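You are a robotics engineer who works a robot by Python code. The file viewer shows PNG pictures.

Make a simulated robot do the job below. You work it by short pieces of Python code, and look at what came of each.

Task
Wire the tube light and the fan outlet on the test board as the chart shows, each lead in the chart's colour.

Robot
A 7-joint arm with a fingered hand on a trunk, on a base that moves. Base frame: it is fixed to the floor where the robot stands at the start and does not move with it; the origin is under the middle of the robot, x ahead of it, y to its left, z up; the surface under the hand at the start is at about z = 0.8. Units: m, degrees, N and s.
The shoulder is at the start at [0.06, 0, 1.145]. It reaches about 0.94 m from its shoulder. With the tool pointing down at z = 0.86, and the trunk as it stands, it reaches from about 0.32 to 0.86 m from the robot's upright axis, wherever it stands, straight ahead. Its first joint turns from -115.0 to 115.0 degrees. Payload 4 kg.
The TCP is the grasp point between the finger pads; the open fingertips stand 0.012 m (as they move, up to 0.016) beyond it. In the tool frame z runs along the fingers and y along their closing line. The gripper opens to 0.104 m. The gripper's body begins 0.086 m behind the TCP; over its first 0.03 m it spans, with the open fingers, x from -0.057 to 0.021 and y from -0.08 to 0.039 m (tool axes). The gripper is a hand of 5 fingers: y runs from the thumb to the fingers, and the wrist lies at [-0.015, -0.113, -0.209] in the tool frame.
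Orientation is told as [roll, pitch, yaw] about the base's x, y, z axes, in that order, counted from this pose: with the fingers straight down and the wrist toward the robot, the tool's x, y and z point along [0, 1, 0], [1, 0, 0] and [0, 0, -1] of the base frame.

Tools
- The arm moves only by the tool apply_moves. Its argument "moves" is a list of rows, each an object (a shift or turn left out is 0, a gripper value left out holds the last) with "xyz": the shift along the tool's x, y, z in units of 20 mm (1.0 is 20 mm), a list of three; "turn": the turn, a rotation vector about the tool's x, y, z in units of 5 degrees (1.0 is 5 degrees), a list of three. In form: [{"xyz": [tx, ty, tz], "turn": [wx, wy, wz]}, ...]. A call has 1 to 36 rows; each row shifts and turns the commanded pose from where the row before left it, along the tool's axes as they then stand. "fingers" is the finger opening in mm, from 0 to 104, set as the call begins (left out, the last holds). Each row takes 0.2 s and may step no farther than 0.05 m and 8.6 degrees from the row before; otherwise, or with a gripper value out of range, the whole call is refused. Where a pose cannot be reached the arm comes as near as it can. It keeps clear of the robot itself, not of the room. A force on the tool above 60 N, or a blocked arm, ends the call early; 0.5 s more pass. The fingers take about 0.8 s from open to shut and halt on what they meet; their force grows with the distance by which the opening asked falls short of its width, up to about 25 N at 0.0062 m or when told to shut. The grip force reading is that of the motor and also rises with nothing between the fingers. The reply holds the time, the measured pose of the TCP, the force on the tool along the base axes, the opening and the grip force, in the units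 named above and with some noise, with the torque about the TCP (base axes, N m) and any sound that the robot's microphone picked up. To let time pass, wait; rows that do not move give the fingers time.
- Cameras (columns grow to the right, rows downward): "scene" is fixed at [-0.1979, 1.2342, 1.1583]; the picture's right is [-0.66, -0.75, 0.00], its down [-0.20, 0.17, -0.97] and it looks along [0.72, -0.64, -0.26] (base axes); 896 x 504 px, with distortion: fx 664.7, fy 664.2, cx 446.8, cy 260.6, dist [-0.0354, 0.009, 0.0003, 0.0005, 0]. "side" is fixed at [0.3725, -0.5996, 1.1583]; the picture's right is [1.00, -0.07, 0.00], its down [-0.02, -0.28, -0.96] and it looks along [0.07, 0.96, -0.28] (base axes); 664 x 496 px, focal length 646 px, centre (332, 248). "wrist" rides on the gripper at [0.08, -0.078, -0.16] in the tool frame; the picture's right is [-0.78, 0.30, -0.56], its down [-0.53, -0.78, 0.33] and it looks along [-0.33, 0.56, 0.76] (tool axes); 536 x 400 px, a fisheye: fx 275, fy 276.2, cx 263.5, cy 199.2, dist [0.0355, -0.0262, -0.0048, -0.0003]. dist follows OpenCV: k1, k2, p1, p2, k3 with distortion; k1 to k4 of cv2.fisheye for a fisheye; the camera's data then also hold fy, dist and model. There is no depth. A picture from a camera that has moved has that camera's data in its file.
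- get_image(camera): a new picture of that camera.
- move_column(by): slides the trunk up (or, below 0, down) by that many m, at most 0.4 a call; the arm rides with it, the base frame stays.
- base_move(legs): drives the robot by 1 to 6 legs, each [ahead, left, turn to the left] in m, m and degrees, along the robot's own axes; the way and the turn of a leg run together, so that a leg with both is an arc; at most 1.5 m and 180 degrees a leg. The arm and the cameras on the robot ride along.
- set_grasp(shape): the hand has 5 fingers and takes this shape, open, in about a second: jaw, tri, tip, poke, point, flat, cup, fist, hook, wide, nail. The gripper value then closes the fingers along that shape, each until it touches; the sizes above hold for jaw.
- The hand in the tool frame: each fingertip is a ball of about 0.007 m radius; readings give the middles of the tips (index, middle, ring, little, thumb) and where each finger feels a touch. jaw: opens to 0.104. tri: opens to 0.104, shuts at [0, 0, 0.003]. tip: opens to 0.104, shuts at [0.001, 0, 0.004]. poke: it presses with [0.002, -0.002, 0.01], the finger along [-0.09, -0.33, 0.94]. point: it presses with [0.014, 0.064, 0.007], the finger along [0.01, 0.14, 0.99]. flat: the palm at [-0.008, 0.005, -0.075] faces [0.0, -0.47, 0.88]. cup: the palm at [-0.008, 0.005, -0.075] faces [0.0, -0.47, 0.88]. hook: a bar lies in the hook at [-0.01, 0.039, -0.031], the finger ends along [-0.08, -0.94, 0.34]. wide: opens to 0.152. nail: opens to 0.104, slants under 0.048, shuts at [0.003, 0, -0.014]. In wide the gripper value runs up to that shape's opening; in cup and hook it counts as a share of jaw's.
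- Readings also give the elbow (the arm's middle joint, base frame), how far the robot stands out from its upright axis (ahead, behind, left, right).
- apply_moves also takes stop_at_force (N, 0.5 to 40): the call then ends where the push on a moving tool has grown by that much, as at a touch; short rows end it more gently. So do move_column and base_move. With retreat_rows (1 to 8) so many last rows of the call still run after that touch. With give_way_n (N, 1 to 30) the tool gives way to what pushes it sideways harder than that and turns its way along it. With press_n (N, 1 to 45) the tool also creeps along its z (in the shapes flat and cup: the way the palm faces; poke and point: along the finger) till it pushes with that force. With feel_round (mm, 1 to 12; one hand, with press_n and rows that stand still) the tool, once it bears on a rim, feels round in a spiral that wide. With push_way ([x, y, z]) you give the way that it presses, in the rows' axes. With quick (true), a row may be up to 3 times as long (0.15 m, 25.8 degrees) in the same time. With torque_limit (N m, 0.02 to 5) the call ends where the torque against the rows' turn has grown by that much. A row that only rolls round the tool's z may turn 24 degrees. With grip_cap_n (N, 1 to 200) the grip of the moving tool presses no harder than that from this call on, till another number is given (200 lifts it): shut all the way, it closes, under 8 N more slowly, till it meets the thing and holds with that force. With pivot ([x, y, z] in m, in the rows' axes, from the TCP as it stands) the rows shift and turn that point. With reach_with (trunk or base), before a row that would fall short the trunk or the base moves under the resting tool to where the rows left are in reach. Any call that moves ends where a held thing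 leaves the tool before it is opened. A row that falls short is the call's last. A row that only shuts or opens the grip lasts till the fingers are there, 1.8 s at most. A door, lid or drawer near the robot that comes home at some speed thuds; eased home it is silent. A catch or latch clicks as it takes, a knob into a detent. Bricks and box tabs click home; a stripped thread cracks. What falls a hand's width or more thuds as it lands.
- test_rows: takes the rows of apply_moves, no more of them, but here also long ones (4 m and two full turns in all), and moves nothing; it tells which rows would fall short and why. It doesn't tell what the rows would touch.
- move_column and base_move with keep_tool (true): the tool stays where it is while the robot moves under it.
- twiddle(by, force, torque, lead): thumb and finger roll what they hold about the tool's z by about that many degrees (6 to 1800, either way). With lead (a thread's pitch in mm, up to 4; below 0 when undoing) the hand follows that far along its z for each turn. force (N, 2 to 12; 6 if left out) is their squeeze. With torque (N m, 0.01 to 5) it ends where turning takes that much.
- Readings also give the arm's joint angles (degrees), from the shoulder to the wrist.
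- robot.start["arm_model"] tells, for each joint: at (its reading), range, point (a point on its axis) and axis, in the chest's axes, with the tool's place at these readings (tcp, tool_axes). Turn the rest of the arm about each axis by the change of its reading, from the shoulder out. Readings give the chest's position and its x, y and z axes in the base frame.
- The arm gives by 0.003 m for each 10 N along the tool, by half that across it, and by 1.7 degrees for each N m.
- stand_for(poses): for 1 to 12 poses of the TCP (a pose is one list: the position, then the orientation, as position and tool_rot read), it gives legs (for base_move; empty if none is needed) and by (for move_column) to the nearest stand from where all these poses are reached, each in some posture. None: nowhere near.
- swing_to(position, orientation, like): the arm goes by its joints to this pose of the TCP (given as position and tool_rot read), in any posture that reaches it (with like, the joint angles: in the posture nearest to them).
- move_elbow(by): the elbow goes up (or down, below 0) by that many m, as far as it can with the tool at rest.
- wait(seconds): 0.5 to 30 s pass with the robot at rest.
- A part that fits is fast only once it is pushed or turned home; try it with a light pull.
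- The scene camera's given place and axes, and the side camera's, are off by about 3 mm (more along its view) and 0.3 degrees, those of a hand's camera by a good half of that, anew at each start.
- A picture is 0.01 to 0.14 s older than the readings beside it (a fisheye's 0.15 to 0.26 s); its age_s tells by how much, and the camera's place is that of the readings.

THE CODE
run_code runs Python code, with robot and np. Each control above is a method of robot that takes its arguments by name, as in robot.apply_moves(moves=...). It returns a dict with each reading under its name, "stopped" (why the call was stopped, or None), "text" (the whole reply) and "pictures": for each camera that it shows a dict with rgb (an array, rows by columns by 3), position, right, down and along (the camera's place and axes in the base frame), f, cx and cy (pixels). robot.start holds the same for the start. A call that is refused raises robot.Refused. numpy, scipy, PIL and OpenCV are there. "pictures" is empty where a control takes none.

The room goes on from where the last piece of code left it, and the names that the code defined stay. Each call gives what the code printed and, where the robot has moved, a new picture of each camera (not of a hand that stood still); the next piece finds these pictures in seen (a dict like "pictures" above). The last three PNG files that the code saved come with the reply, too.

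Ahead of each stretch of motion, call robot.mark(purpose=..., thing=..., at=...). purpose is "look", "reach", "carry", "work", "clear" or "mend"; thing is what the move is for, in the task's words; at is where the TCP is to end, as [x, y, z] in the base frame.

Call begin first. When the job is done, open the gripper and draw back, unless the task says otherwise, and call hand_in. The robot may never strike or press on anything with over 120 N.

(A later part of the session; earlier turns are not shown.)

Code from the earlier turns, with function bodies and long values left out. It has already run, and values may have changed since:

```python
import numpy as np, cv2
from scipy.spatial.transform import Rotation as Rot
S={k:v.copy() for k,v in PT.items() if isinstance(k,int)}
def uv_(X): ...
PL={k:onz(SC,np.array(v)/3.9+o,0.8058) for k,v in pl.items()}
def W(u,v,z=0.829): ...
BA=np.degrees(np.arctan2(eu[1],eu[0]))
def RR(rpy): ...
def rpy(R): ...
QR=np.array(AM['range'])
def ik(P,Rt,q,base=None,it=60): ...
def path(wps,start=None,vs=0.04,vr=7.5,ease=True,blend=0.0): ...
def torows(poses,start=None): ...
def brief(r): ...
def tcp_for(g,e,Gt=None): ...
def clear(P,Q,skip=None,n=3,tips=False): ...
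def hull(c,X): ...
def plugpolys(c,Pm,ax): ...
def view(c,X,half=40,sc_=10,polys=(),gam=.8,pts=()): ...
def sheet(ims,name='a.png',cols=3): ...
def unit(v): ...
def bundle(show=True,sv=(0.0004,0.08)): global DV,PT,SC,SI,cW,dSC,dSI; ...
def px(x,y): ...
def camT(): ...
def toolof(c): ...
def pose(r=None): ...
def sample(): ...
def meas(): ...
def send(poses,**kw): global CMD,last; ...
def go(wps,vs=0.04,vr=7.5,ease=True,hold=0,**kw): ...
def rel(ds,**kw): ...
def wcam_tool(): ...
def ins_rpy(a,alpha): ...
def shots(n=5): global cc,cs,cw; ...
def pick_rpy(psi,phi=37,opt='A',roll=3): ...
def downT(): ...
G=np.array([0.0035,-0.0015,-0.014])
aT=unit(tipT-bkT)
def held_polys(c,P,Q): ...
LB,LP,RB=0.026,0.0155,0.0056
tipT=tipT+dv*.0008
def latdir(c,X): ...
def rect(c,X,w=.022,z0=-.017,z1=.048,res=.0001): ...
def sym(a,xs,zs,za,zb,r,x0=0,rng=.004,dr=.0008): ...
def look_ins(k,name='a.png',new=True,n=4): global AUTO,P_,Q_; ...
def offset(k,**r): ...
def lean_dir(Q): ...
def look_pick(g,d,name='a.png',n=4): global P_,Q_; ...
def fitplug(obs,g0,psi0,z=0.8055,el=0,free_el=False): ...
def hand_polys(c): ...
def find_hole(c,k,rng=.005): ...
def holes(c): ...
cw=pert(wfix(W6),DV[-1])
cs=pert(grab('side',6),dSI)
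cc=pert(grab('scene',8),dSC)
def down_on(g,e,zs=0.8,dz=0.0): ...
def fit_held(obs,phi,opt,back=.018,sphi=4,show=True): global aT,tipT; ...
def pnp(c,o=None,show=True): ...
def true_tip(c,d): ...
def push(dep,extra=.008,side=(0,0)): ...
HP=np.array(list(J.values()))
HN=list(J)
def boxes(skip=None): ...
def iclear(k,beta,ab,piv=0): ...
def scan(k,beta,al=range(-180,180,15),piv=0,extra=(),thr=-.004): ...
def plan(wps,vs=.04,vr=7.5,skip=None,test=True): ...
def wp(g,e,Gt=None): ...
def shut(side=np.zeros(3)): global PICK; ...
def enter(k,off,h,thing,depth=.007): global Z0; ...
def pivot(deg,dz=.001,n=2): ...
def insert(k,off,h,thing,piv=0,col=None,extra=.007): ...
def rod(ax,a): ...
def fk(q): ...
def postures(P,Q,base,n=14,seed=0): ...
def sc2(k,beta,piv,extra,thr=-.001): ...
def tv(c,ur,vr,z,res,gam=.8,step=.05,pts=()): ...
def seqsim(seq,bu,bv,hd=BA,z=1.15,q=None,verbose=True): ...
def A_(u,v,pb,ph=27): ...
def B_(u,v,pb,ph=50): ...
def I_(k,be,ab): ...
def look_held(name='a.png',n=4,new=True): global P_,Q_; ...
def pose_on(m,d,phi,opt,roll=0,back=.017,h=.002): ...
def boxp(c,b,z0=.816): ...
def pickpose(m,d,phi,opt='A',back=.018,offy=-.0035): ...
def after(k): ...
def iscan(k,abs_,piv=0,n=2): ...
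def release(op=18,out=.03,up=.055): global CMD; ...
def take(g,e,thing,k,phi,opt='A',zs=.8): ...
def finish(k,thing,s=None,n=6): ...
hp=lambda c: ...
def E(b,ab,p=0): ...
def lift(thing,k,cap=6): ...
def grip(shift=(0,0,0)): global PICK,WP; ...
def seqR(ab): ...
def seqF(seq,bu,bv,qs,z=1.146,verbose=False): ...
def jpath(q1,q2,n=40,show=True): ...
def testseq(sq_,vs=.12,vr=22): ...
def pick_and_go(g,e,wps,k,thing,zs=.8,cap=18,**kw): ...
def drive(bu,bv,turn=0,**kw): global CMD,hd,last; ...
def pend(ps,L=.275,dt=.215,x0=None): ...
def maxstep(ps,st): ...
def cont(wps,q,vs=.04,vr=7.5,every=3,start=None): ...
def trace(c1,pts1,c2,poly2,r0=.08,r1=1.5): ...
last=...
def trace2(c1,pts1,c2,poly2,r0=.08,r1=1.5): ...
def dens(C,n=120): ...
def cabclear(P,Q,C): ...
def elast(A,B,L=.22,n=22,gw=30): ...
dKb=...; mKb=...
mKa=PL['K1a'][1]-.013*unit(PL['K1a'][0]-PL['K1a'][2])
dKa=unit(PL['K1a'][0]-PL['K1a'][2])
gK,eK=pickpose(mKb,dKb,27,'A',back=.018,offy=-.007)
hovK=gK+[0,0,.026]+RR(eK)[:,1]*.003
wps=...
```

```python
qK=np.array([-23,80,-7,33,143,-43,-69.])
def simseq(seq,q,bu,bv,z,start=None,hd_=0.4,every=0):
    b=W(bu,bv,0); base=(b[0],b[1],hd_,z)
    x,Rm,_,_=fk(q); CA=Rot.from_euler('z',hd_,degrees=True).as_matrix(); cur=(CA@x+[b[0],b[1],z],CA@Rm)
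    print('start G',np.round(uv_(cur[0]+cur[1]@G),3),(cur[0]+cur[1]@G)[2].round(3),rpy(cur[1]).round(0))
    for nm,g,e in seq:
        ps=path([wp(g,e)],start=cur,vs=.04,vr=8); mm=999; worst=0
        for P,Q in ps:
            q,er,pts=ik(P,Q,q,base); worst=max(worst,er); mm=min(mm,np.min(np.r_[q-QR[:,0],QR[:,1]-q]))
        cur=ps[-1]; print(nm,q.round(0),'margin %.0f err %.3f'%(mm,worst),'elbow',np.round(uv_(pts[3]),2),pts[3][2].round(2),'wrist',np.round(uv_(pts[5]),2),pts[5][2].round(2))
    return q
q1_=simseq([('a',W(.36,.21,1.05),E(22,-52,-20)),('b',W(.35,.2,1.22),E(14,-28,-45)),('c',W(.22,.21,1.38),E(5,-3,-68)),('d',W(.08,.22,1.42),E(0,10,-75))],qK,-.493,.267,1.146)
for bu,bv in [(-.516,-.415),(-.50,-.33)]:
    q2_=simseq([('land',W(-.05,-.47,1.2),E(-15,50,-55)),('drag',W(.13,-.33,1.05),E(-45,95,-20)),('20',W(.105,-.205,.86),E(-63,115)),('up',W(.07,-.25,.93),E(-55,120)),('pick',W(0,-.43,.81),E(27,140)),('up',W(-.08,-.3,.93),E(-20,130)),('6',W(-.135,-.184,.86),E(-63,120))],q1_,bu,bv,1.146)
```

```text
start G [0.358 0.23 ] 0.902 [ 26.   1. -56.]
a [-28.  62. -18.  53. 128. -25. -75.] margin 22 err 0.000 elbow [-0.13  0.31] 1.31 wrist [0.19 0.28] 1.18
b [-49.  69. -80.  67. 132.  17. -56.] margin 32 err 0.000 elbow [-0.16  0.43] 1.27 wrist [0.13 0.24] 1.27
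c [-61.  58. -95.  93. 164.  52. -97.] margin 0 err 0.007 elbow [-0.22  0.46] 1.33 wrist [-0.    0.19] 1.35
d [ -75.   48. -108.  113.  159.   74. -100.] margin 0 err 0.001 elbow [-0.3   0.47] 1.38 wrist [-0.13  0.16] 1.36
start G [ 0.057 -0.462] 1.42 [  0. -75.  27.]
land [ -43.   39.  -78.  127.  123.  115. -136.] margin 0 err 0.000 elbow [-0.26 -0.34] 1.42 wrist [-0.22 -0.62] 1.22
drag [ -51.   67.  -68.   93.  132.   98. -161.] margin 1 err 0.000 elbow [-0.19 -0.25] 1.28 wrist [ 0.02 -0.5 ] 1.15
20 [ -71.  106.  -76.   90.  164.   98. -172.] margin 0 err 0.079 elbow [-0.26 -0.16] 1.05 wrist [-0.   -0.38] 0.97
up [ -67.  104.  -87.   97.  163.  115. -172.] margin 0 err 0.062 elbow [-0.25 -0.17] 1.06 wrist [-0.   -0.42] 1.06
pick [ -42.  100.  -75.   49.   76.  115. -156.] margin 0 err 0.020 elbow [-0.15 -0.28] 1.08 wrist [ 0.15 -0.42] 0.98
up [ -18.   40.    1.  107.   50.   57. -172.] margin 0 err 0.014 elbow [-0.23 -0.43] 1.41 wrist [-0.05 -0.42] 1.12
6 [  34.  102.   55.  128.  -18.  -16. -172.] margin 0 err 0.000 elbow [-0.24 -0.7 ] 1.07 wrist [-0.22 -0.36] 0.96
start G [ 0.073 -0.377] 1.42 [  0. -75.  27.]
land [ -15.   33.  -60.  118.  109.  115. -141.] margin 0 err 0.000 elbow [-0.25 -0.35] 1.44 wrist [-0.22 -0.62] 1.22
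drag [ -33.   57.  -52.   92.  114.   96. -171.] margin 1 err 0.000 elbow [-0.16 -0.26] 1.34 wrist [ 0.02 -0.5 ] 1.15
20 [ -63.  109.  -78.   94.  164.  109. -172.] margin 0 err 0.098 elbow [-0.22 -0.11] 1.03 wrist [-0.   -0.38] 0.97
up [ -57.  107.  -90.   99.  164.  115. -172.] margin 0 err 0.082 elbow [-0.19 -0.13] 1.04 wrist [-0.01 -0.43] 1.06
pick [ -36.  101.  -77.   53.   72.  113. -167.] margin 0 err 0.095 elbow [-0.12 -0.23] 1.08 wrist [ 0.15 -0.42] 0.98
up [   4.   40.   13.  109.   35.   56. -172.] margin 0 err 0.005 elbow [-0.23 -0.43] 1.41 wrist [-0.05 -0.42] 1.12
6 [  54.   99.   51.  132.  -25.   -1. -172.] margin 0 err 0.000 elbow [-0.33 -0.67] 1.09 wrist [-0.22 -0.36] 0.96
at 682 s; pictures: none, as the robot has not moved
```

```python
for pit in (-20,-35):
  q1_=simseq([('a',W(.36,.21,1.05),E(22,-55,pit*.2)),('b',W(.345,.2,1.22),E(15,-35,pit*.6)),('c',W(.22,.21,1.38),E(5,0,pit)),('d',W(.08,.22,1.42),E(-5,35,pit))],qK,-.493,.267,1.146)
  for bu,bv in [(-.516,-.415),(-.516,-.47)]:
    q2_=simseq([('land',W(-.03,-.47,1.2),E(-15,70,pit)),('drag',W(.13,-.33,1.05),E(-40,100,pit*.5)),('20',W(.105,-.205,.86),E(-63,115)),('up',W(.07,-.25,.93),E(-55,120)),('pick',W(0,-.43,.81),E(27,135)),('up',W(-.08,-.3,.93),E(-20,125)),('6',W(-.135,-.184,.86),E(-63,115))],q1_,bu,bv,1.146)
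```

```text
start G [0.358 0.23 ] 0.902 [ 26.   1. -56.]
a [-17.  63.   1.  41. 143. -40. -96.] margin 21 err 0.000 elbow [-0.12  0.25] 1.3 wrist [0.21 0.26] 1.22
b [ -10.   51.   14.   38.  146.  -45. -130.] margin 18 err 0.000 elbow [-0.17  0.22] 1.36 wrist [0.18 0.23] 1.38
c [  21.   32.   55.   56.  151.  -46. -172.] margin 0 err 0.000 elbow [-0.29  0.14] 1.44 wrist [0.05 0.17] 1.52
d [  30.   69.  146.   68.   90.  -91. -172.] margin 0 err 0.057 elbow [-0.21  0.01] 1.27 wrist [-0.06  0.12] 1.57
start G [ 0.056 -0.457] 1.423 [  5. -20.  43.]
land [  37.  107.  147.  103.   97.  -95. -172.] margin 0 err 0.196 elbow [-0.26 -0.7 ] 1.04 wrist [-0.1 -0.6] 1.34
drag [  18.  110.  131.   80.   90.  -71. -172.] margin 0 err 0.453 elbow [-0.19 -0.62] 1.03 wrist [ 0.07 -0.48] 1.22
20 [  17.  123.  109.   84.   90.  -41. -172.] margin 0 err 0.630 elbow [-0.22 -0.59] 0.95 wrist [ 0.04 -0.37] 1.02
up [  19.  121.  118.   90.   90.  -61. -172.] margin 0 err 0.619 elbow [-0.22 -0.61] 0.97 wrist [ 0.03 -0.41] 1.11
pick [ -16.  109.  105.    5.   88. -115. -172.] margin 0 err 0.675 elbow [-0.13 -0.44] 1.03 wrist [ 0.2  -0.41] 0.93
up [  22.  125.  120.  105.   90.  -95. -172.] margin 0 err 0.595 elbow [-0.23 -0.61] 0.95 wrist [-0.03 -0.4 ] 1.14
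6 [  34.  104.   55.  130.  -18.  -24. -172.] margin 0 err 0.435 elbow [-0.24 -0.69] 1.06 wrist [-0.24 -0.36] 0.96
start G [ 0.056 -0.512] 1.423 [  5. -20.  43.]
land [  33.  107.  147.  107.   94.  -92. -172.] margin 0 err 0.159 elbow [-0.24 -0.74] 1.04 wrist [-0.11 -0.61] 1.34
drag [  16.  107.  124.   81.   90.  -64. -172.] margin 0 err 0.423 elbow [-0.18 -0.66] 1.04 wrist [ 0.07 -0.48] 1.22
20 [  13.  116.   98.   84.   90.  -29. -172.] margin 0 err 0.580 elbow [-0.18 -0.64] 0.99 wrist [ 0.03 -0.37] 1.02
up [  16.  116.  111.   90.   90.  -51. -172.] margin 0 err 0.573 elbow [-0.19 -0.65] 0.99 wrist [ 0.03 -0.41] 1.1
pick [ -20.  109.  108.    6.   89. -114. -172.] margin 0 err 0.644 elbow [-0.13 -0.47] 1.03 wrist [ 0.2  -0.41] 0.93
up [  17.  121.  115.  104.   90.  -87. -172.] margin 0 err 0.567 elbow [-0.21 -0.65] 0.97 wrist [-0.04 -0.4 ] 1.14
6 [  21.  107.   59.  126.  -14.  -31. -172.] margin 0 err 0.406 elbow [-0.19 -0.69] 1.05 wrist [-0.24 -0.36] 0.96
start G [0.358 0.23 ] 0.902 [ 26.   1. -56.]
a [-19.  63.  -2.  44. 140. -38. -93.] margin 21 err 0.000 elbow [-0.13  0.26] 1.31 wrist [0.21 0.27] 1.21
b [ -13.   47.    6.   49.  138.  -32. -119.] margin 24 err 0.000 elbow [-0.18  0.24] 1.39 wrist [0.17 0.24] 1.35
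c [  29.   26.   54.   72.  156.  -20. -172.] margin 0 err 0.000 elbow [-0.33  0.14] 1.46 wrist [0.02 0.17] 1.47
d [  37.   77.  146.   81.   90.  -75. -172.] margin 0 err 0.035 elbow [-0.23 -0.02] 1.22 wrist [-0.09  0.1 ] 1.52
start G [ 0.056 -0.459] 1.422 [  3. -35.  45.]
land [  40.  116.  147.  106.  100.  -85. -172.] margin 0 err 0.210 elbow [-0.28 -0.69] 0.99 wrist [-0.11 -0.62] 1.29
drag [  16.  115.  139.   78.   90.  -73. -172.] margin 0 err 0.461 elbow [-0.19 -0.6 ] 1.0 wrist [ 0.08 -0.5 ] 1.2
20 [  17.  123.  109.   84.   90.  -41. -172.] margin 0 err 0.630 elbow [-0.22 -0.59] 0.95 wrist [ 0.04 -0.37] 1.02
up [  19.  121.  118.   90.   90.  -61. -172.] margin 0 err 0.618 elbow [-0.22 -0.61] 0.97 wrist [ 0.03 -0.41] 1.11
pick [ -16.  109.  105.    5.   88. -115. -172.] margin 0 err 0.675 elbow [-0.13 -0.44] 1.03 wrist [ 0.2  -0.41] 0.93
up [  22.  125.  120.  105.   90.  -95. -172.] margin 0 err 0.595 elbow [-0.23 -0.61] 0.95 wrist [-0.03 -0.4 ] 1.14
6 [  34.  104.   55.  130.  -18.  -24. -172.] margin 0 err 0.435 elbow [-0.24 -0.69] 1.06 wrist [-0.24 -0.36] 0.96
start G [ 0.056 -0.514] 1.422 [  3. -35.  45.]
land [  36.  116.  147.  111.   96.  -81. -172.] margin 0 err 0.174 elbow [-0.27 -0.74] 0.99 wrist [-0.12 -0.64] 1.29
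drag [  14.  113.  132.   81.   90.  -66. -172.] margin 0 err 0.434 elbow [-0.18 -0.65] 1.01 wrist [ 0.07 -0.5 ] 1.2
20 [  13.  116.   98.   84.   90.  -29. -172.] margin 0 err 0.580 elbow [-0.18 -0.64] 0.99 wrist [ 0.03 -0.37] 1.02
up [  16.  116.  111.   90.   90.  -51. -172.] margin 0 err 0.573 elbow [-0.19 -0.65] 0.99 wrist [ 0.03 -0.41] 1.1
pick [ -20.  109.  108.    6.   89. -114. -172.] margin 0 err 0.644 elbow [-0.13 -0.47] 1.03 wrist [ 0.2  -0.41] 0.93
up [  17.  121.  115.  104.   90.  -87. -172.] margin 0 err 0.567 elbow [-0.21 -0.65] 0.97 wrist [-0.04 -0.4 ] 1.14
6 [  21.  107.   59.  126.  -14.  -31. -172.] margin 0 err 0.406 elbow [-0.19 -0.69] 1.05 wrist [-0.24 -0.36] 0.96
at 682 s; pictures: none, as the robot has not moved
```

```python
from scipy.interpolate import PchipInterpolator
def AER(az,el,ro):
    """tool z at board azimuth az, elevation el; roll 0: x up, 90: y up, 180: x down"""
    a=np.radians(az+BA); e=np.radians(el); r=np.radians(ro)
    z=np.array([np.cos(e)*np.cos(a),np.cos(e)*np.sin(a),np.sin(e)]); x0=np.array([-np.sin(e)*np.cos(a),-np.sin(e)*np.sin(a),np.cos(e)]); y0=np.cross(z,x0)
    x=np.cos(r)*x0-np.sin(r)*y0; return np.c_[x,np.cross(z,x),z]
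def aer_of(Q):
    z=Q[:,2]; az=np.degrees(np.arctan2(z[1],z[0]))-BA; el=np.degrees(np.arcsin(z[2])); Q0=AER(az,el,0); ro=np.degrees(np.arctan2(-Q[:,0]@Q0[:,1],Q[:,0]@Q0[:,0]))
    return np.array([az,el,ro if ro>-90 else ro+360])
def path2(wps,start,vs=.04,vr=7.5,ease=True):
    """wps: (G position, (az,el,roll))"""
    K=np.array([np.r_[start[0]+start[1]@G,aer_of(start[1])]]+[np.r_[g,a] for g,a in wps],float)
    def dist(a,b): return max(np.linalg.norm(a[:3]-b[:3])/vs,np.degrees(Rot.from_matrix(AER(*a[3:])@AER(*b[3:]).T).magnitude())/vr,1e-6)
    t=np.r_[0,np.cumsum([dist(K[i],K[i+1]) for i in range(len(K)-1)])]; f=PchipInterpolator(t,K); tt=np.linspace(0,t[-1],200); D=f(tt)
    s=np.r_[0,np.cumsum([dist(D[i],D[i+1]) for i in range(199)])]; n=max(1,int(np.ceil(s[-1]+(2.7 if ease else 0)))); w=np.ones(n)
    if ease and n>=7: w[:2]=[.4,.8]; w[-4:]=[.85,.65,.4,.18]
    c=np.cumsum(w)/w.sum()*s[-1]
    return [(k[:3]-AER(*k[3:])@G,AER(*k[3:])) for k in f(np.interp(c,s,tt))]
def simps(ps,q,bu,bv,z,every=3,hd_=.4):
    b=W(bu,bv,0); base=(b[0],b[1],hd_,z)
    for i,(P,Q) in enumerate(ps):
        q,er,pts=ik(P,Q,q,base)
        if i%every==0 or i==len(ps)-1: g=P+Q@G; print(i,q.round(0),'%.3f'%er,'G',np.round(uv_(g),2),g[2].round(2),'elbow',np.round(uv_(pts[3]),2),pts[3][2].round(2),'wrist',np.round(uv_(pts[5]),2),pts[5][2].round(2))
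    return q
st=(tcp_for(gK+[0,0,.125],eK),RR(eK)); print(aer_of(st[1]))
up=[(W(.36,.205,1.07),(-5,-52,-8)),(W(.34,.19,1.22),(-32,-32,5)),(W(.23,.18,1.36),(-38,-12,45)),(W(.09,.2,1.42),(-18,-3,88))]
ps=path2(up,st); q1_=simps(ps,qK,-.493,.267,1.146)
for bu,bv in [(-.516,-.415),(-.55,-.40)]:
    sh=W(bu,bv,0)-W(-.493,.267,0); st2=(ps[-1][0]+sh,ps[-1][1])
    dn=[(W(.0,-.47,1.21),(5,-12,105)),(W(.14,-.33,1.05),(20,-22,145)),(W(.105,-.205,.875),(25,-26.5,180))]
    ps2=path2(dn,st2); q2_=simps(ps2,q1_,bu,bv,1.146)
    simseq([('up',W(.07,-.25,.93),E(-55,120)),('pick',W(0,-.43,.81),E(27,135)),('up',W(-.08,-.3,.93),E(-20,125)),('6',W(-.135,-.184,.86),E(-63,115))],q2_,bu,bv,1.146)
```

```text
[ 17.3877 -63.      -0.    ]
0 [-23.  78.  -7.  31. 144. -47. -68.] 0.000 G [0.37 0.23] 0.94 elbow [-0.1   0.29] 1.22 wrist [0.24 0.31] 1.11
3 [-24.  76.  -9.  22. 146. -64. -56.] 0.000 G [0.36 0.21] 1.03 elbow [-0.1  0.3] 1.23 wrist [0.25 0.32] 1.19
6 [-24.  82. -15.   2. 143. -85. -45.] 0.052 G [0.35 0.2 ] 1.14 elbow [-0.09  0.3 ] 1.2 wrist [0.25 0.34] 1.23
9 [-28.  76. -25.   2. 133. -87. -39.] 0.008 G [0.33 0.19] 1.25 elbow [-0.1   0.32] 1.23 wrist [0.23 0.38] 1.3
12 [-44.  54. -39.  50. 115. -68. -26.] 0.000 G [0.28 0.18] 1.32 elbow [-0.19  0.38] 1.35 wrist [0.16 0.38] 1.31
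15 [-58.  45. -52.  76.  93. -60. -20.] 0.000 G [0.21 0.18] 1.37 elbow [-0.25  0.41] 1.4 wrist [0.08 0.35] 1.31
18 [-72.  34. -65.  98.  61. -56.  -7.] 0.000 G [0.15 0.19] 1.41 elbow [-0.33  0.41] 1.44 wrist [-0.01  0.31] 1.31
21 [-82.  21. -75. 113.  28. -60.   1.] 0.000 G [0.1 0.2] 1.42 elbow [-0.39  0.36] 1.47 wrist [-0.09  0.26] 1.32
23 [-85.  17. -78. 116.  20. -62.   1.] 0.000 G [0.09 0.2 ] 1.42 elbow [-0.4   0.34] 1.48 wrist [-0.11  0.25] 1.32
0 [-85.  16. -78. 118.  17. -64.   3.] 0.000 G [ 0.06 -0.48] 1.41 elbow [-0.43 -0.34] 1.48 wrist [-0.14 -0.44] 1.31
3 [-71.  22. -73. 133.  -2. -82.  20.] 0.000 G [ 0.02 -0.47] 1.31 elbow [-0.38 -0.33] 1.47 wrist [-0.19 -0.48] 1.22
6 [ -47.   46.  -62.  133.  -14. -111.   29.] 0.000 G [ 0.   -0.47] 1.19 elbow [-0.24 -0.3 ] 1.39 wrist [-0.2  -0.54] 1.14
9 [ -47.   61.  -60.  117.  -17. -112.   21.] 0.000 G [ 0.07 -0.41] 1.12 elbow [-0.2  -0.28] 1.32 wrist [-0.11 -0.54] 1.11
12 [ -51.   72.  -62.  100.  -20. -105.   13.] 0.000 G [ 0.14 -0.34] 1.06 elbow [-0.19 -0.24] 1.25 wrist [-0.02 -0.5 ] 1.08
15 [ -57.   84.  -65.   92.  -22. -101.    0.] 0.000 G [ 0.14 -0.27] 0.97 elbow [-0.19 -0.21] 1.18 wrist [ 0.02 -0.45] 1.04
18 [-64.  92. -65.  90. -22. -97. -10.] 0.000 G [ 0.11 -0.22] 0.89 elbow [-0.23 -0.17] 1.14 wrist [ 0.01 -0.39] 0.99
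20 [-67.  94. -65.  90. -22. -96. -12.] 0.000 G [ 0.1 -0.2] 0.88 elbow [-0.24 -0.16] 1.12 wrist [ 0.   -0.38] 0.98
start G [ 0.105 -0.205] 0.875 [-64.   0. 132.]
up [ -65.   89.  -74.   97.  -35. -108.   -7.] margin 7 err 0.000 elbow [-0.23 -0.17] 1.15 wrist [-0.   -0.42] 1.06
pick [ -41.  100.  -74.   49. -103. -115.   28.] margin 0 err 0.000 elbow [-0.15 -0.29] 1.09 wrist [ 0.15 -0.43] 0.98
up [ -70.   73.  -73.  109.  -82. -106.   -4.] margin 1 err 0.000 elbow [-0.26 -0.16] 1.25 wrist [-0.06 -0.42] 1.12
6 [ -81.   78.  -38.  130.  -21. -103.  -44.] margin 11 err 0.000 elbow [-0.31 -0.12] 1.22 wrist [-0.24 -0.36] 0.97
0 [-84.  17. -77. 118.  17. -64.   4.] 0.000 G [ 0.03 -0.47] 1.41 elbow [-0.46 -0.33] 1.48 wrist [-0.17 -0.43] 1.31
3 [-64.  28. -69. 128.  -2. -83.  25.] 0.000 G [ 0.   -0.47] 1.3 elbow [-0.38 -0.3 ] 1.46 wrist [-0.2  -0.48] 1.22
6 [ -44.   50.  -61.  125.  -13. -109.   31.] 0.000 G [ 0.   -0.47] 1.19 elbow [-0.26 -0.3 ] 1.37 wrist [-0.2  -0.55] 1.14
9 [ -44.   64.  -60.  109.  -16. -108.   23.] 0.000 G [ 0.07 -0.41] 1.12 elbow [-0.22 -0.27] 1.3 wrist [-0.11 -0.54] 1.1
12 [ -47.   75.  -63.   92.  -20. -102.   15.] 0.000 G [ 0.14 -0.34] 1.06 elbow [-0.2  -0.25] 1.24 wrist [-0.02 -0.5 ] 1.08
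15 [-52.  86. -66.  84. -22. -99.   3.] 0.000 G [ 0.14 -0.27] 0.97 elbow [-0.21 -0.21] 1.17 wrist [ 0.02 -0.44] 1.03
18 [-59.  93. -67.  83. -23. -96.  -8.] 0.000 G [ 0.11 -0.22] 0.89 elbow [-0.24 -0.18] 1.13 wrist [ 0.01 -0.39] 0.99
20 [-61.  95. -67.  83. -22. -95. -10.] 0.000 G [ 0.1 -0.2] 0.88 elbow [-0.25 -0.17] 1.12 wrist [ 0.   -0.38] 0.98
start G [ 0.105 -0.205] 0.875 [-64.   0. 132.]
up [ -60.   91.  -76.   89.  -35. -107.   -4.] margin 8 err 0.000 elbow [-0.24 -0.18] 1.14 wrist [-0.   -0.42] 1.06
pick [ -31.   99.  -68.   34. -107. -115.   35.] margin 0 err 0.001 elbow [-0.16 -0.33] 1.09 wrist [ 0.15 -0.43] 0.98
up [ -62.   69.  -67.  102.  -88. -100.   -3.] margin 2 err 0.000 elbow [-0.27 -0.19] 1.27 wrist [-0.06 -0.42] 1.12
6 [-70.  75. -37. 126. -31. -99. -49.] margin 16 err 0.000 elbow [-0.29 -0.15] 1.24 wrist [-0.24 -0.36] 0.97
at 682 s; pictures: none, as the robot has not moved
```

```python
rng=np.random.default_rng(0)
def best(g,e,bu,bv,z=1.146,n=25,cond=lambda q:q[5]<0):
    b=W(bu,bv,0); o=[]
    for _ in range(n):
        qq=np.array([rng.uniform(-60,60),rng.uniform(40,90),rng.uniform(-70,70),90,rng.uniform(-140,20),-70,rng.uniform(-120,60)])
        q,er,pts=ik(tcp_for(g,e),RR(e),qq,(b[0],b[1],.4,z),it=80)
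        if er<.001 and cond(q) and pts[3][2]>1.05: o.append((np.min(np.r_[q-QR[:,0],QR[:,1]-q]),q))
    if not o: return None
    m_,q=max(o,key=lambda x:x[0]); return round(m_),q.round(0)
for ab in (70,90,110,130,150,170,190): print(ab,best(W(0,-.43,.81),E(27,ab),-.516,-.415))
for ab in (105,120,140): print('20',ab,best(W(.105,-.205,.85),E(-63,ab),-.516,-.415),'6',best(W(-.135,-.184,.85),E(-63,ab),-.516,-.415))
up=[(W(.355,.205,1.07),(10,-53,-3)),(W(.33,.19,1.22),(0,-36,10)),(W(.22,.19,1.36),(-18,-12,52)),(W(.09,.2,1.42),(-10,-3,88))]
ps=path2(up,st); q1_=simps(ps,qK,-.493,.267,1.146)
pend(ps,L=.375,x0=mKa-dKa*.02+[0,0,.006])
```

```text
70 (39, array([  -9.,   72.,  -13.,   72., -125.,  -73.,   70.]))
90 (31, array([ -15.,   77.,  -19.,   62., -130.,  -84.,   64.]))
110 (22, array([ -20.,   81.,  -22.,   54., -138.,  -93.,   55.]))
130 (18, array([ -26.,   83.,  -26.,   50., -144.,  -97.,   43.]))
150 (17, array([ -35.,   85.,  -35.,   50., -147.,  -98.,   28.]))
170 (19, array([ -47.,   88.,  -49.,   56., -143.,  -96.,    8.]))
190 (25, array([ -59.,   93.,  -62.,   65., -139.,  -89.,  -12.]))
20 105 (59, array([-21.,  67.,   7.,  93., -56., -52., -60.])) 6 (21, array([-61.,  68., -14., 131., -20., -90., -66.]))
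20 120 (67, array([ -6.,  72.,  23.,  85., -93., -44., -48.])) 6 (25, array([-51.,  67., -16., 127., -45., -88., -71.]))
20 140 (49, array([ -10.,   76.,   15.,   69., -115.,  -63.,  -31.])) 6 (34, array([-38.,  64., -12., 118., -75., -80., -71.]))
0 [-23.  76.  -7.  33. 143. -45. -69.] 0.000 G [0.37 0.23] 0.95 elbow [-0.1   0.29] 1.23 wrist [0.23 0.3 ] 1.11
3 [-24.  64. -10.  42. 144. -46. -61.] 0.000 G [0.36 0.21] 1.05 elbow [-0.12  0.29] 1.3 wrist [0.21 0.29] 1.21
6 [-29.  52. -18.  53. 138. -39. -49.] 0.000 G [0.34 0.19] 1.17 elbow [-0.17  0.31] 1.36 wrist [0.17 0.29] 1.28
9 [-44.  46. -41.  67. 118. -31. -25.] 0.000 G [0.31 0.19] 1.27 elbow [-0.22  0.37] 1.39 wrist [0.12 0.31] 1.31
12 [-61.  48. -64.  80.  93. -31.  -2.] 0.000 G [0.25 0.19] 1.33 elbow [-0.25  0.43] 1.38 wrist [0.07 0.32] 1.31
15 [-72.  48. -79.  96.  57. -36.  22.] 0.000 G [0.19 0.19] 1.38 elbow [-0.29  0.47] 1.38 wrist [0.   0.29] 1.3
18 [-81.  40. -88. 111.  23. -52.  33.] 0.000 G [0.12 0.2 ] 1.41 elbow [-0.34  0.45] 1.42 wrist [-0.08  0.25] 1.31
21 [-84.  35. -94. 116.  10. -60.  35.] 0.000 G [0.09 0.2 ] 1.42 elbow [-0.36  0.44] 1.43 wrist [-0.11  0.22] 1.32
t 0.0 hand [0.35 0.22] 0.96 plug [0.37 0.18] 0.81
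t 0.4 hand [0.34 0.21] 1.01 plug [0.37 0.18] 0.81
t 0.9 hand [0.34 0.2 ] 1.09 plug [0.37 0.18] 0.81
t 1.3 hand [0.33 0.19] 1.16 plug [0.37 0.18] 0.81
t 1.7 hand [0.31 0.18] 1.23 plug [0.31 0.19] 0.86
t 2.1 hand [0.28 0.18] 1.28 plug [0.24 0.19] 0.91
t 2.6 hand [0.24 0.18] 1.32 plug [0.27 0.17] 0.95
t 3.0 hand [0.2  0.18] 1.36 plug [0.2  0.19] 0.98
t 3.4 hand [0.16 0.18] 1.39 plug [0.13 0.18] 1.01
t 3.9 hand [0.11 0.18] 1.41 plug [0.14 0.17] 1.04
t 4.3 hand [0.09 0.18] 1.42 plug [0.06 0.19] 1.05
t 4.7 hand [0.08 0.18] 1.42 plug [0.07 0.18] 1.05
t 5.2 hand [0.08 0.18] 1.42 plug [0.11 0.18] 1.05
at 682 s; pictures: none, as the robot has not moved
```

```python
dKb=unit(dKb+unit(PL['K1b'][0]-PL['K1b'][2])); gK,eK=pickpose(mKb,dKb,27,'A',back=.018,offy=-.007)
hovK=gK+[0,0,.026]+RR(eK)[:,1]*.003
wps=[wp(W(.10,.31,.96),E(-38,-20,-3)),wp(W(.27,.29,.93),E(5,-52)),wp(hovK+[0,0,.02]-dKb*.012,[23,0,eK[2]+2]),wp(hovK,eK)]
robot.mark(purpose='reach',thing='plug of the second black lead',at=list(tcp_for(gK,eK)))
go(wps,fingers=21,grip_cap_n=200); shots(1); shots(3); P_,Q_=meas()
sheet([view(cw,mKb+[.01,-.015,0],55,8,plugpolys(cw,mKb,dKb)+plugpolys(cw,mKa,dKa),gam=.6),view(cs,mKb,25,12,plugpolys(cs,mKb,dKb))],'b.png')
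```

```text
t 685.9 stop None pos [0.7496, 0.7716, 0.821] rot [27.1, 0.0, -53.7] F [0.6, 0.0, 0.6] T [-0.02, -0.01, 0.0] gap 0.0215 gf 0.1 q [-21.1, 76.9, -3.4, 35.4, 137.9, -41.1, -69.4]
    joints allow a turn about the tool's z of: [20.0, -130.0]
    off cmd mm [2.5 1.2 0.7] deg [ 0.06 -0.08  0.09]
at 686 s; pictures: scene, wrist, side, b.png
```

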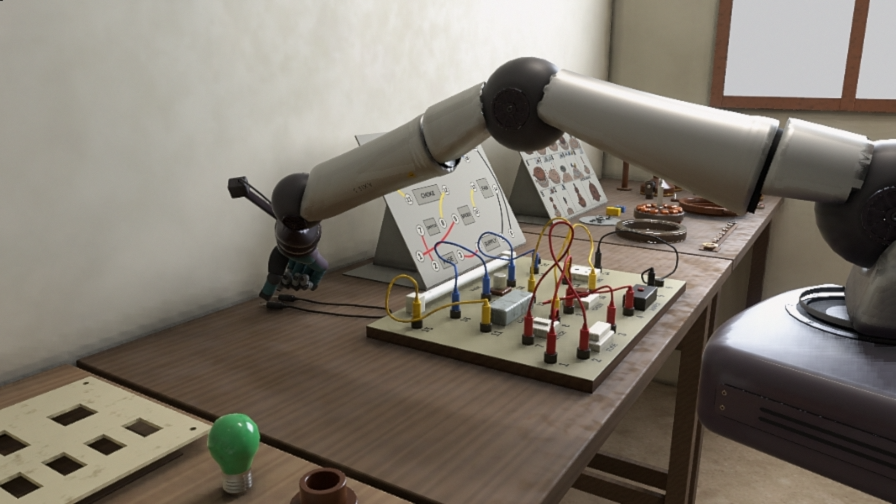

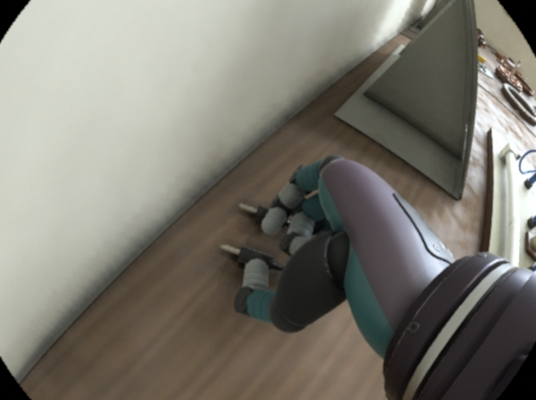

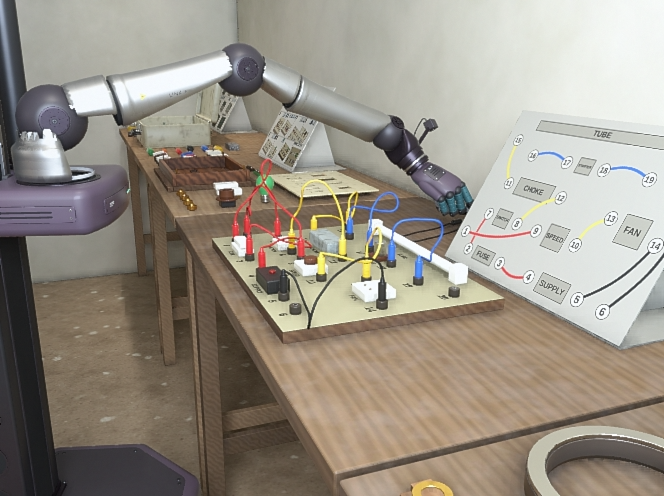

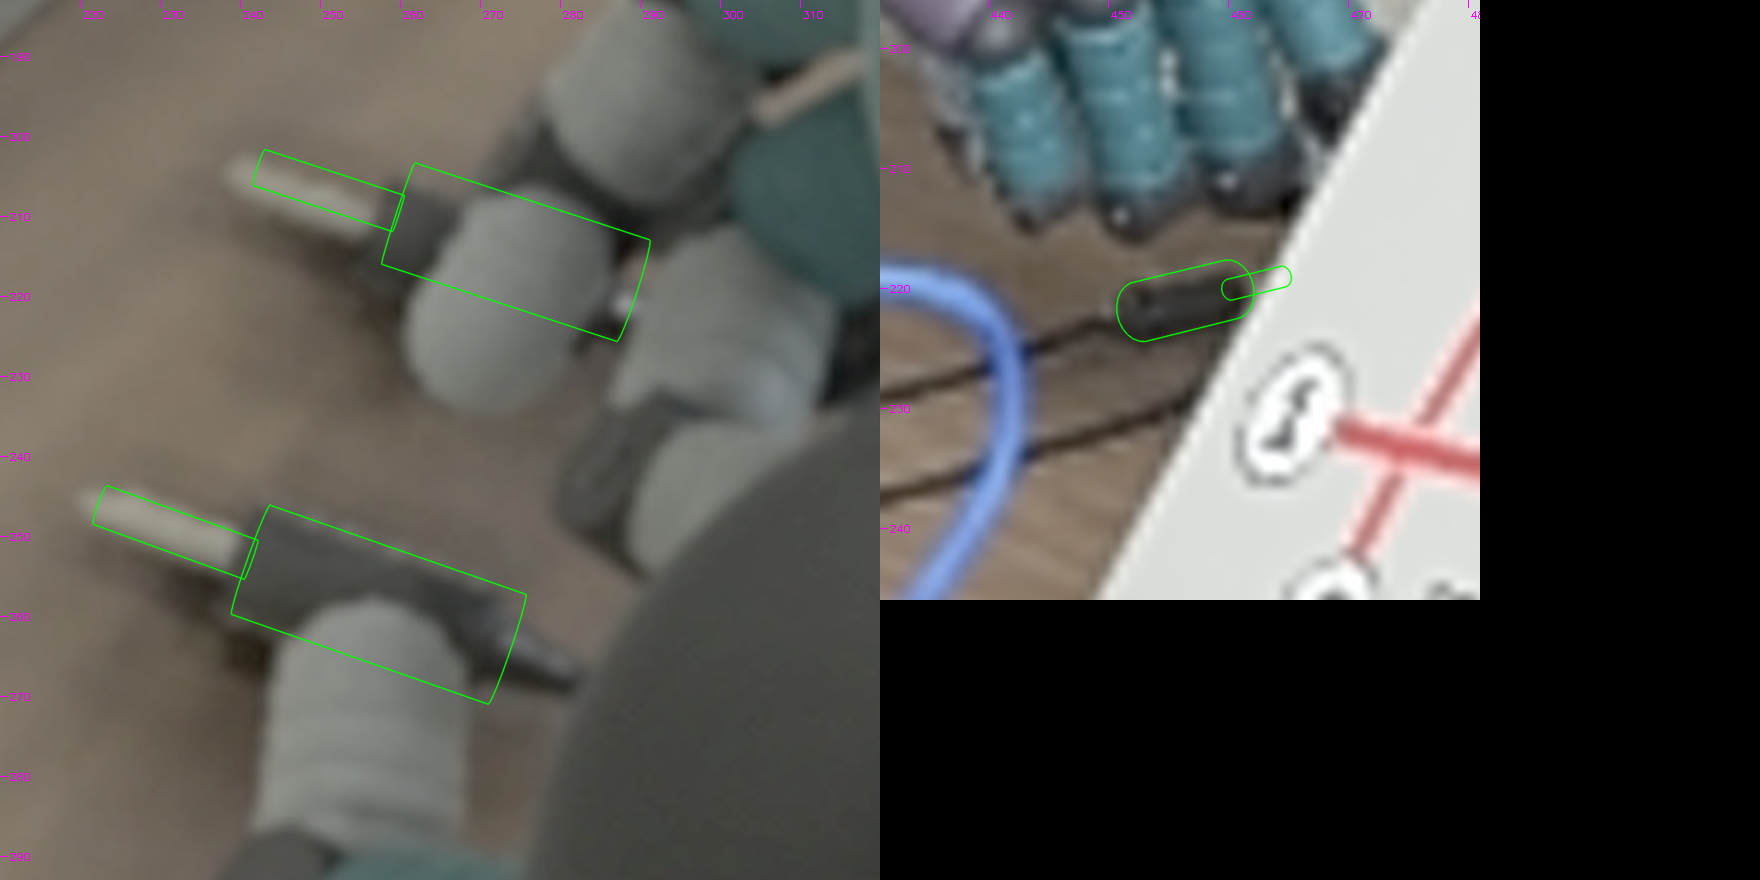

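```python
mKb,dKb,p_=fitplug([(cw,'t',(220.3,245)),(cw,'f',(239,252.5)),(cw,'b',(271.5,263.5))],mKb,37)
mKa,dKa,p_=fitplug([(cw,'t',(238.8,204)),(cw,'f',(256.5,211.3))],mKa,37)
gK,eK=pickpose(mKb,dKb,27,'A',back=.0175,offy=-.006); Qk=RR(eK); Pk=tcp_for(gK,eK)
print(eK,'K1a in tool',Qk.T@(mKa-Pk))
seg=np.array([mKa+dKa*t for t in np.linspace(-.013,.013,9)]); X=Pk+HP[:,:3]@Qk.T
D=np.linalg.norm(X[:,None]-seg[None],axis=2).min(1)-HP[:,3]-.0056; print([(HN[i],round(D[i]*1000,1)) for i in np.argsort(D)[:3]])
```

```text
mid [0.7523 0.7711 0.8055] [0.3746 0.2237] psi 36.1 el -0.0 res [ 0.1  0.3  0.2 -0.3 -0.3  0.   0.  -0. ]
mid [0.7747 0.7393 0.8055] [0.3868 0.1867] psi 32.8 el -0.0 res [ 0.4  0.2 -0.4 -0.2  0.  -0. ]
[27, 0, np.float64(-53.9257394303027)] K1a in tool [ 0.0056  0.0435 -0.0096]
[('idxDIP', np.float64(1.8)), ('midPIP', np.float64(2.6)), ('idxDIP-idxPIP0', np.float64(3.1))]
at 686 s; pictures: none, as the robot has not moved
```

```python
yv=Qk[:,1]; g2=gK.copy(); g2[2]=.8085
go([wp(g2+[0,0,.012]+yv*.003,eK),wp(g2,eK)],vs=.011,vr=6)
if np.linalg.norm(last['wrist_force'])<3.5:
    grip(shift=yv*.001)
    if last['finger_gap']>.004: lift('black lead to socket 20',20,cap=18)
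shots(1); P_,Q_=meas(); fit_held([],26.5,'A',back=.018,sphi=1,show=False); mm=P_+Q_@(tipT-aT*(LP+LB/2))
sheet([view(cw,P_+Q_@G,55,7,gam=.55),view(cw,P_+Q_@G,55,7,plugpolys(cw,mm,Q_@aT),gam=.55)],'a.png'); print(last['fingertips'])
```

```text
t 687.3 stop None pos [0.7486, 0.7726, 0.7968] rot [27.0, 0.0, -53.7] F [-0.1, 0.2, 0.9] T [0.0, -0.02, -0.03] gap 0.0215 gf 0.1 q [-21.2, 79.8, -3.4, 33.8, 136.8, -40.2, -67.8]
    joints allow a turn about the tool's z of: [10.0, -120.0]
    off cmd mm [ 0.9 -1.4  1.8] deg [ 0.01 -0.03  0.26]
t 688.2 stop None pos [0.7485, 0.7724, 0.7943] rot [27.2, 0.0, -53.6] F [-1.4, -0.2, 3.9] T [0.0, 0.0, -0.01] gap 0.0217 gf 0.0 q [-21.1, 80.2, -3.4, 33.5, 136.7, -40.1, -67.7]
    mean force: [-0.45, 0.07, 1.87]
    touch: [[-0.0027, 0.0209, -0.0083], -, -, -, [-0.002, -0.021, -0.0076]]
    joints allow a turn about the tool's z of: [10.0, -120.0]
t 689.9 stop None pos [0.749, 0.7722, 0.7939] rot [27.2, -0.1, -53.7] F [-0.2, -0.7, 2.7] T [0.01, -0.01, 0.01] gap 0.0069 gf 5.0 q [-21.1, 80.3, -3.4, 33.4, 136.7, -40.2, -67.8]
    mean force: [0.12, -0.13, 2.92]
    touch: [[0.0024, 0.0058, -0.0124], -, -, -, [0.0026, -0.0073, -0.0147]]
    joints allow a turn about the tool's z of: [10.0, -120.0]
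G at pick [0.7463 0.7716 0.8079] [0.0043, 0.0092, -0.0142] [0.0033, -0.0127, -0.0146]
t 691.1 stop None pos [0.7488, 0.772, 0.8122] rot [27.1, 0.0, -54.0] F [-0.1, -0.8, 0.0] T [0.01, 0.02, 0.01] gap 0.0066 gf 2.9 q [-20.9, 78.1, -2.6, 34.4, 136.6, -41.4, -68.3]
    touch: [[0.0012, 0.0039, -0.0119], -, -, -, [0.0032, -0.007, -0.0143]]
    joints allow a turn about the tool's z of: [10.0, -120.0]
    off cmd mm [-0.9  0.2 -0.9] deg [ 0.01  0.07 -0.31]
t 692.1 stop None pos [0.7492, 0.772, 0.827] rot [27.1, 0.0, -54.1] F [0.5, -0.2, -0.2] T [0.01, -0.02, 0.0] gap 0.0052 gf 8.2 q [-20.8, 76.4, -2.0, 35.4, 136.4, -42.1, -68.9]
    touch: [[0.0025, 0.0039, -0.0112], -, -, -, [0.0032, -0.0069, -0.0131]]
    joints allow a turn about the tool's z of: [20.0, -120.0]
    off cmd mm [-0.1 -0.2 -1.8] deg [ 0.02  0.02 -0.29]
[[0.0045, 0.0082, -0.013], [-0.0087, -0.0019, -0.0588], [-0.0246, -0.0037, -0.0648], [-0.0374, -0.0062, -0.07], [0.0033, -0.0127, -0.0146]]
at 692 s; pictures: scene, wrist, side, a.png
```

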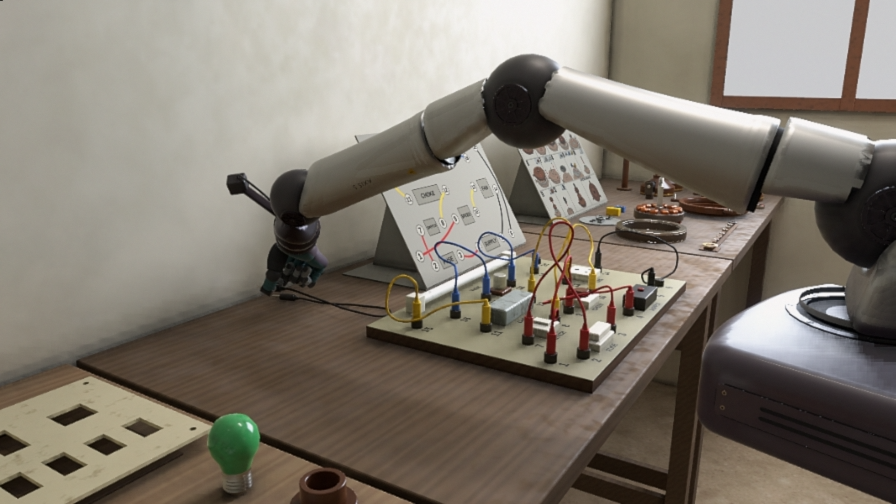

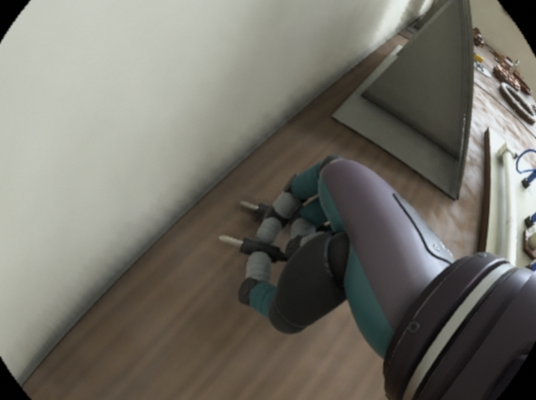

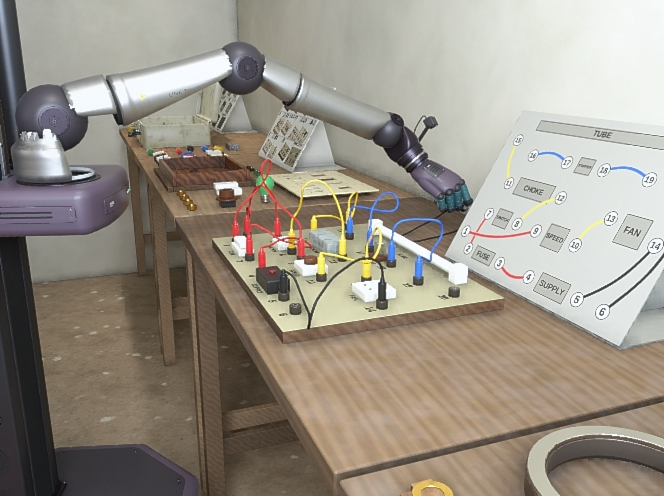

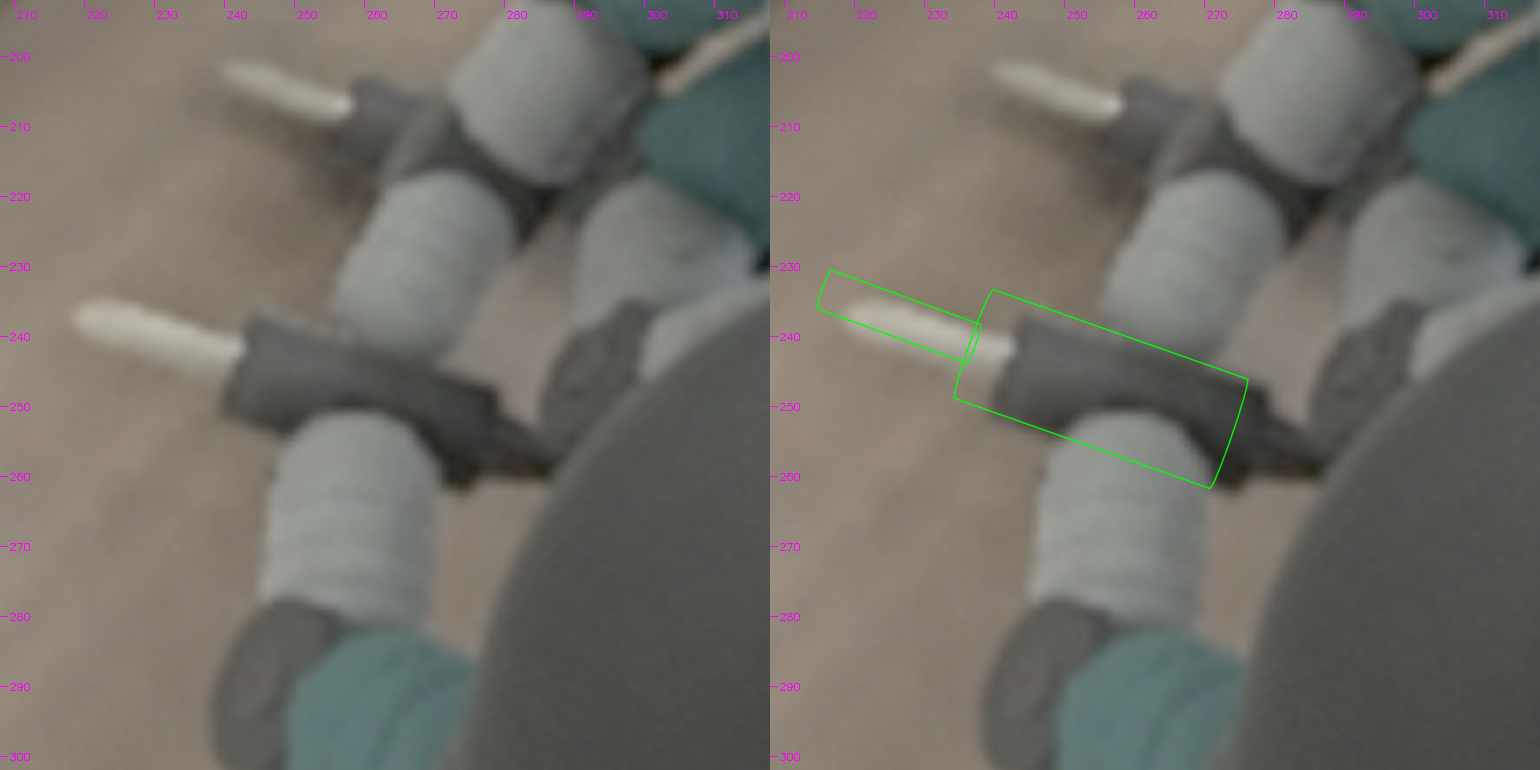

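```python
fit_held([('w','t',(218.7,237)),('w','f',(241.3,244.5)),('w','b',(277,254.7))],27,'A',back=.016,sphi=1.5)
robot.mark(purpose='carry',thing='black lead to socket 20',at=list(S[20]+[0,0,.016]))
last=robot.move_column(by=.09); brief(last); CMD=list(meas())
ps=path2(up,tuple(CMD)); print(len(ps)); q1_=simps(ps,np.array(last['joint angles']),-.493,.267,last['chest position'][2])
print(robot.test_rows(moves=torows(ps,start=tuple(CMD))[:36])['text'].split('\nfingertips')[0])
print(max(np.linalg.norm(ps[i+1][0]-ps[i][0]) for i in range(len(ps)-1)))
```

```text
phi 27.1 yaw -2.7 h,y,back,kin mm [ 3.2 -0.6 15.   0.   0.   0. ] res [ 0.3  0.3 -1.1 -0.9  0.8  0.5]
t 693.7 stop None pos [0.7493, 0.7706, 0.9159] rot [26.9, 0.0, -54.1] F [0.1, 0.2, -0.1] T [0.0, 0.0, -0.01] gap 0.0052 gf 8.3 q [-21.0, 76.5, -2.8, 35.4, 137.4, -41.9, -69.1]
    touch: [[0.0032, 0.0041, -0.0114], -, -, -, [0.0033, -0.0071, -0.0131]]
22
0 [-21.  77.  -2.  33. 138. -44. -69.] 0.000 G [0.37 0.22] 0.95 elbow [-0.1   0.28] 1.23 wrist [0.23 0.3 ] 1.11
3 [-22.  64.  -5.  42. 139. -47. -59.] 0.000 G [0.36 0.21] 1.05 elbow [-0.12  0.28] 1.3 wrist [0.21 0.29] 1.2
6 [-26.  52. -13.  53. 133. -41. -47.] 0.000 G [0.34 0.19] 1.17 elbow [-0.17  0.3 ] 1.36 wrist [0.17 0.29] 1.28
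9 [-41.  44. -34.  67. 112. -33. -23.] 0.000 G [0.31 0.19] 1.27 elbow [-0.22  0.35] 1.4 wrist [0.12 0.31] 1.31
12 [-56.  43. -53.  80.  86. -37.  -2.] 0.000 G [0.25 0.19] 1.33 elbow [-0.25  0.4 ] 1.4 wrist [0.07 0.32] 1.31
15 [-68.  38. -65.  96.  55. -45.  13.] 0.000 G [0.19 0.19] 1.38 elbow [-0.3   0.42] 1.42 wrist [0.   0.29] 1.3
18 [-77.  27. -76. 111.  23. -57.  19.] 0.000 G [0.12 0.2 ] 1.41 elbow [-0.36  0.39] 1.46 wrist [-0.08  0.25] 1.31
21 [-83.  21. -84. 116.   8. -62.  18.] 0.000 G [0.09 0.2 ] 1.42 elbow [-0.39  0.36] 1.48 wrist [-0.11  0.22] 1.32
every row is in reach
0.03952706251567515
at 694 s; pictures: scene, wrist, side
```

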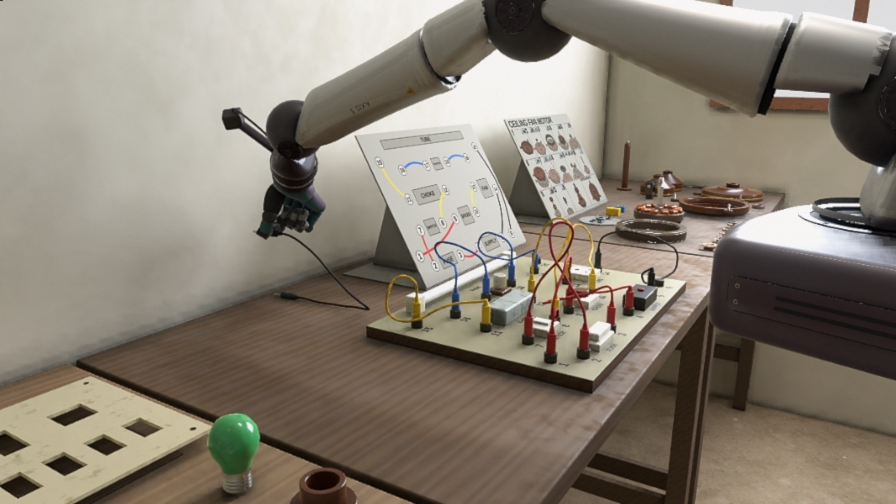

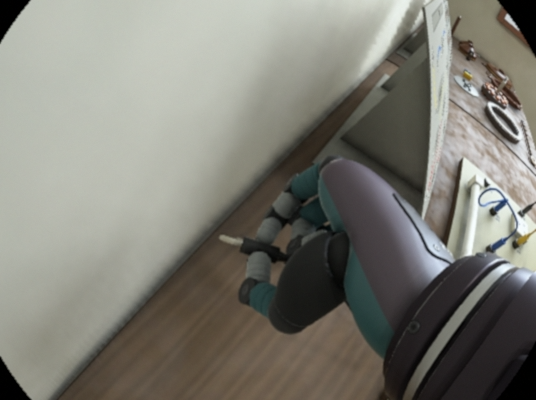

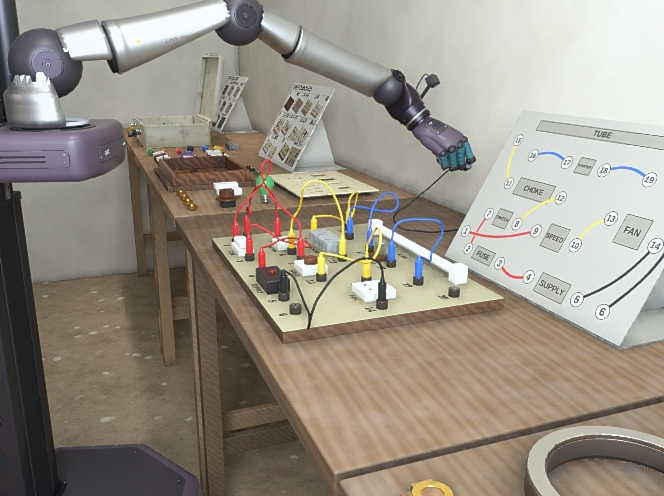

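```python
send(ps); shots(1); P_,Q_=meas()
sheet([view(cw,P_+Q_@G,55,7,gam=.55)],'a.png'); print(last['fingertips'],uv_(P_+Q_@G))
```

```text
t 698.9 stop None pos [0.4994, 0.6646, 1.4213] rot [35.7, -86.4, -28.6] F [-1.0, 0.4, 0.2] T [0.04, 0.0, 0.01] gap 0.004 gf 7.8 q [-82.2, 13.9, -79.5, 116.8, 6.7, -63.2, 12.0]
    touch: [[0.0037, 0.0028, -0.0114], -, -, -, [0.0026, -0.0067, -0.0131]]
    joints allow a turn about the tool's z of: [200.0, -290.0]
    off cmd mm [-1.4 -0.2  0.7] deg [ 0.14 -0.08  0.29]
[[0.0045, 0.0082, -0.013], [-0.0087, -0.0019, -0.0588], [-0.0249, -0.0055, -0.0656], [-0.0374, -0.0062, -0.07], [0.0038, -0.0124, -0.0153]] [0.0886 0.2002]
at 699 s; pictures: scene, wrist, side, a.png
```

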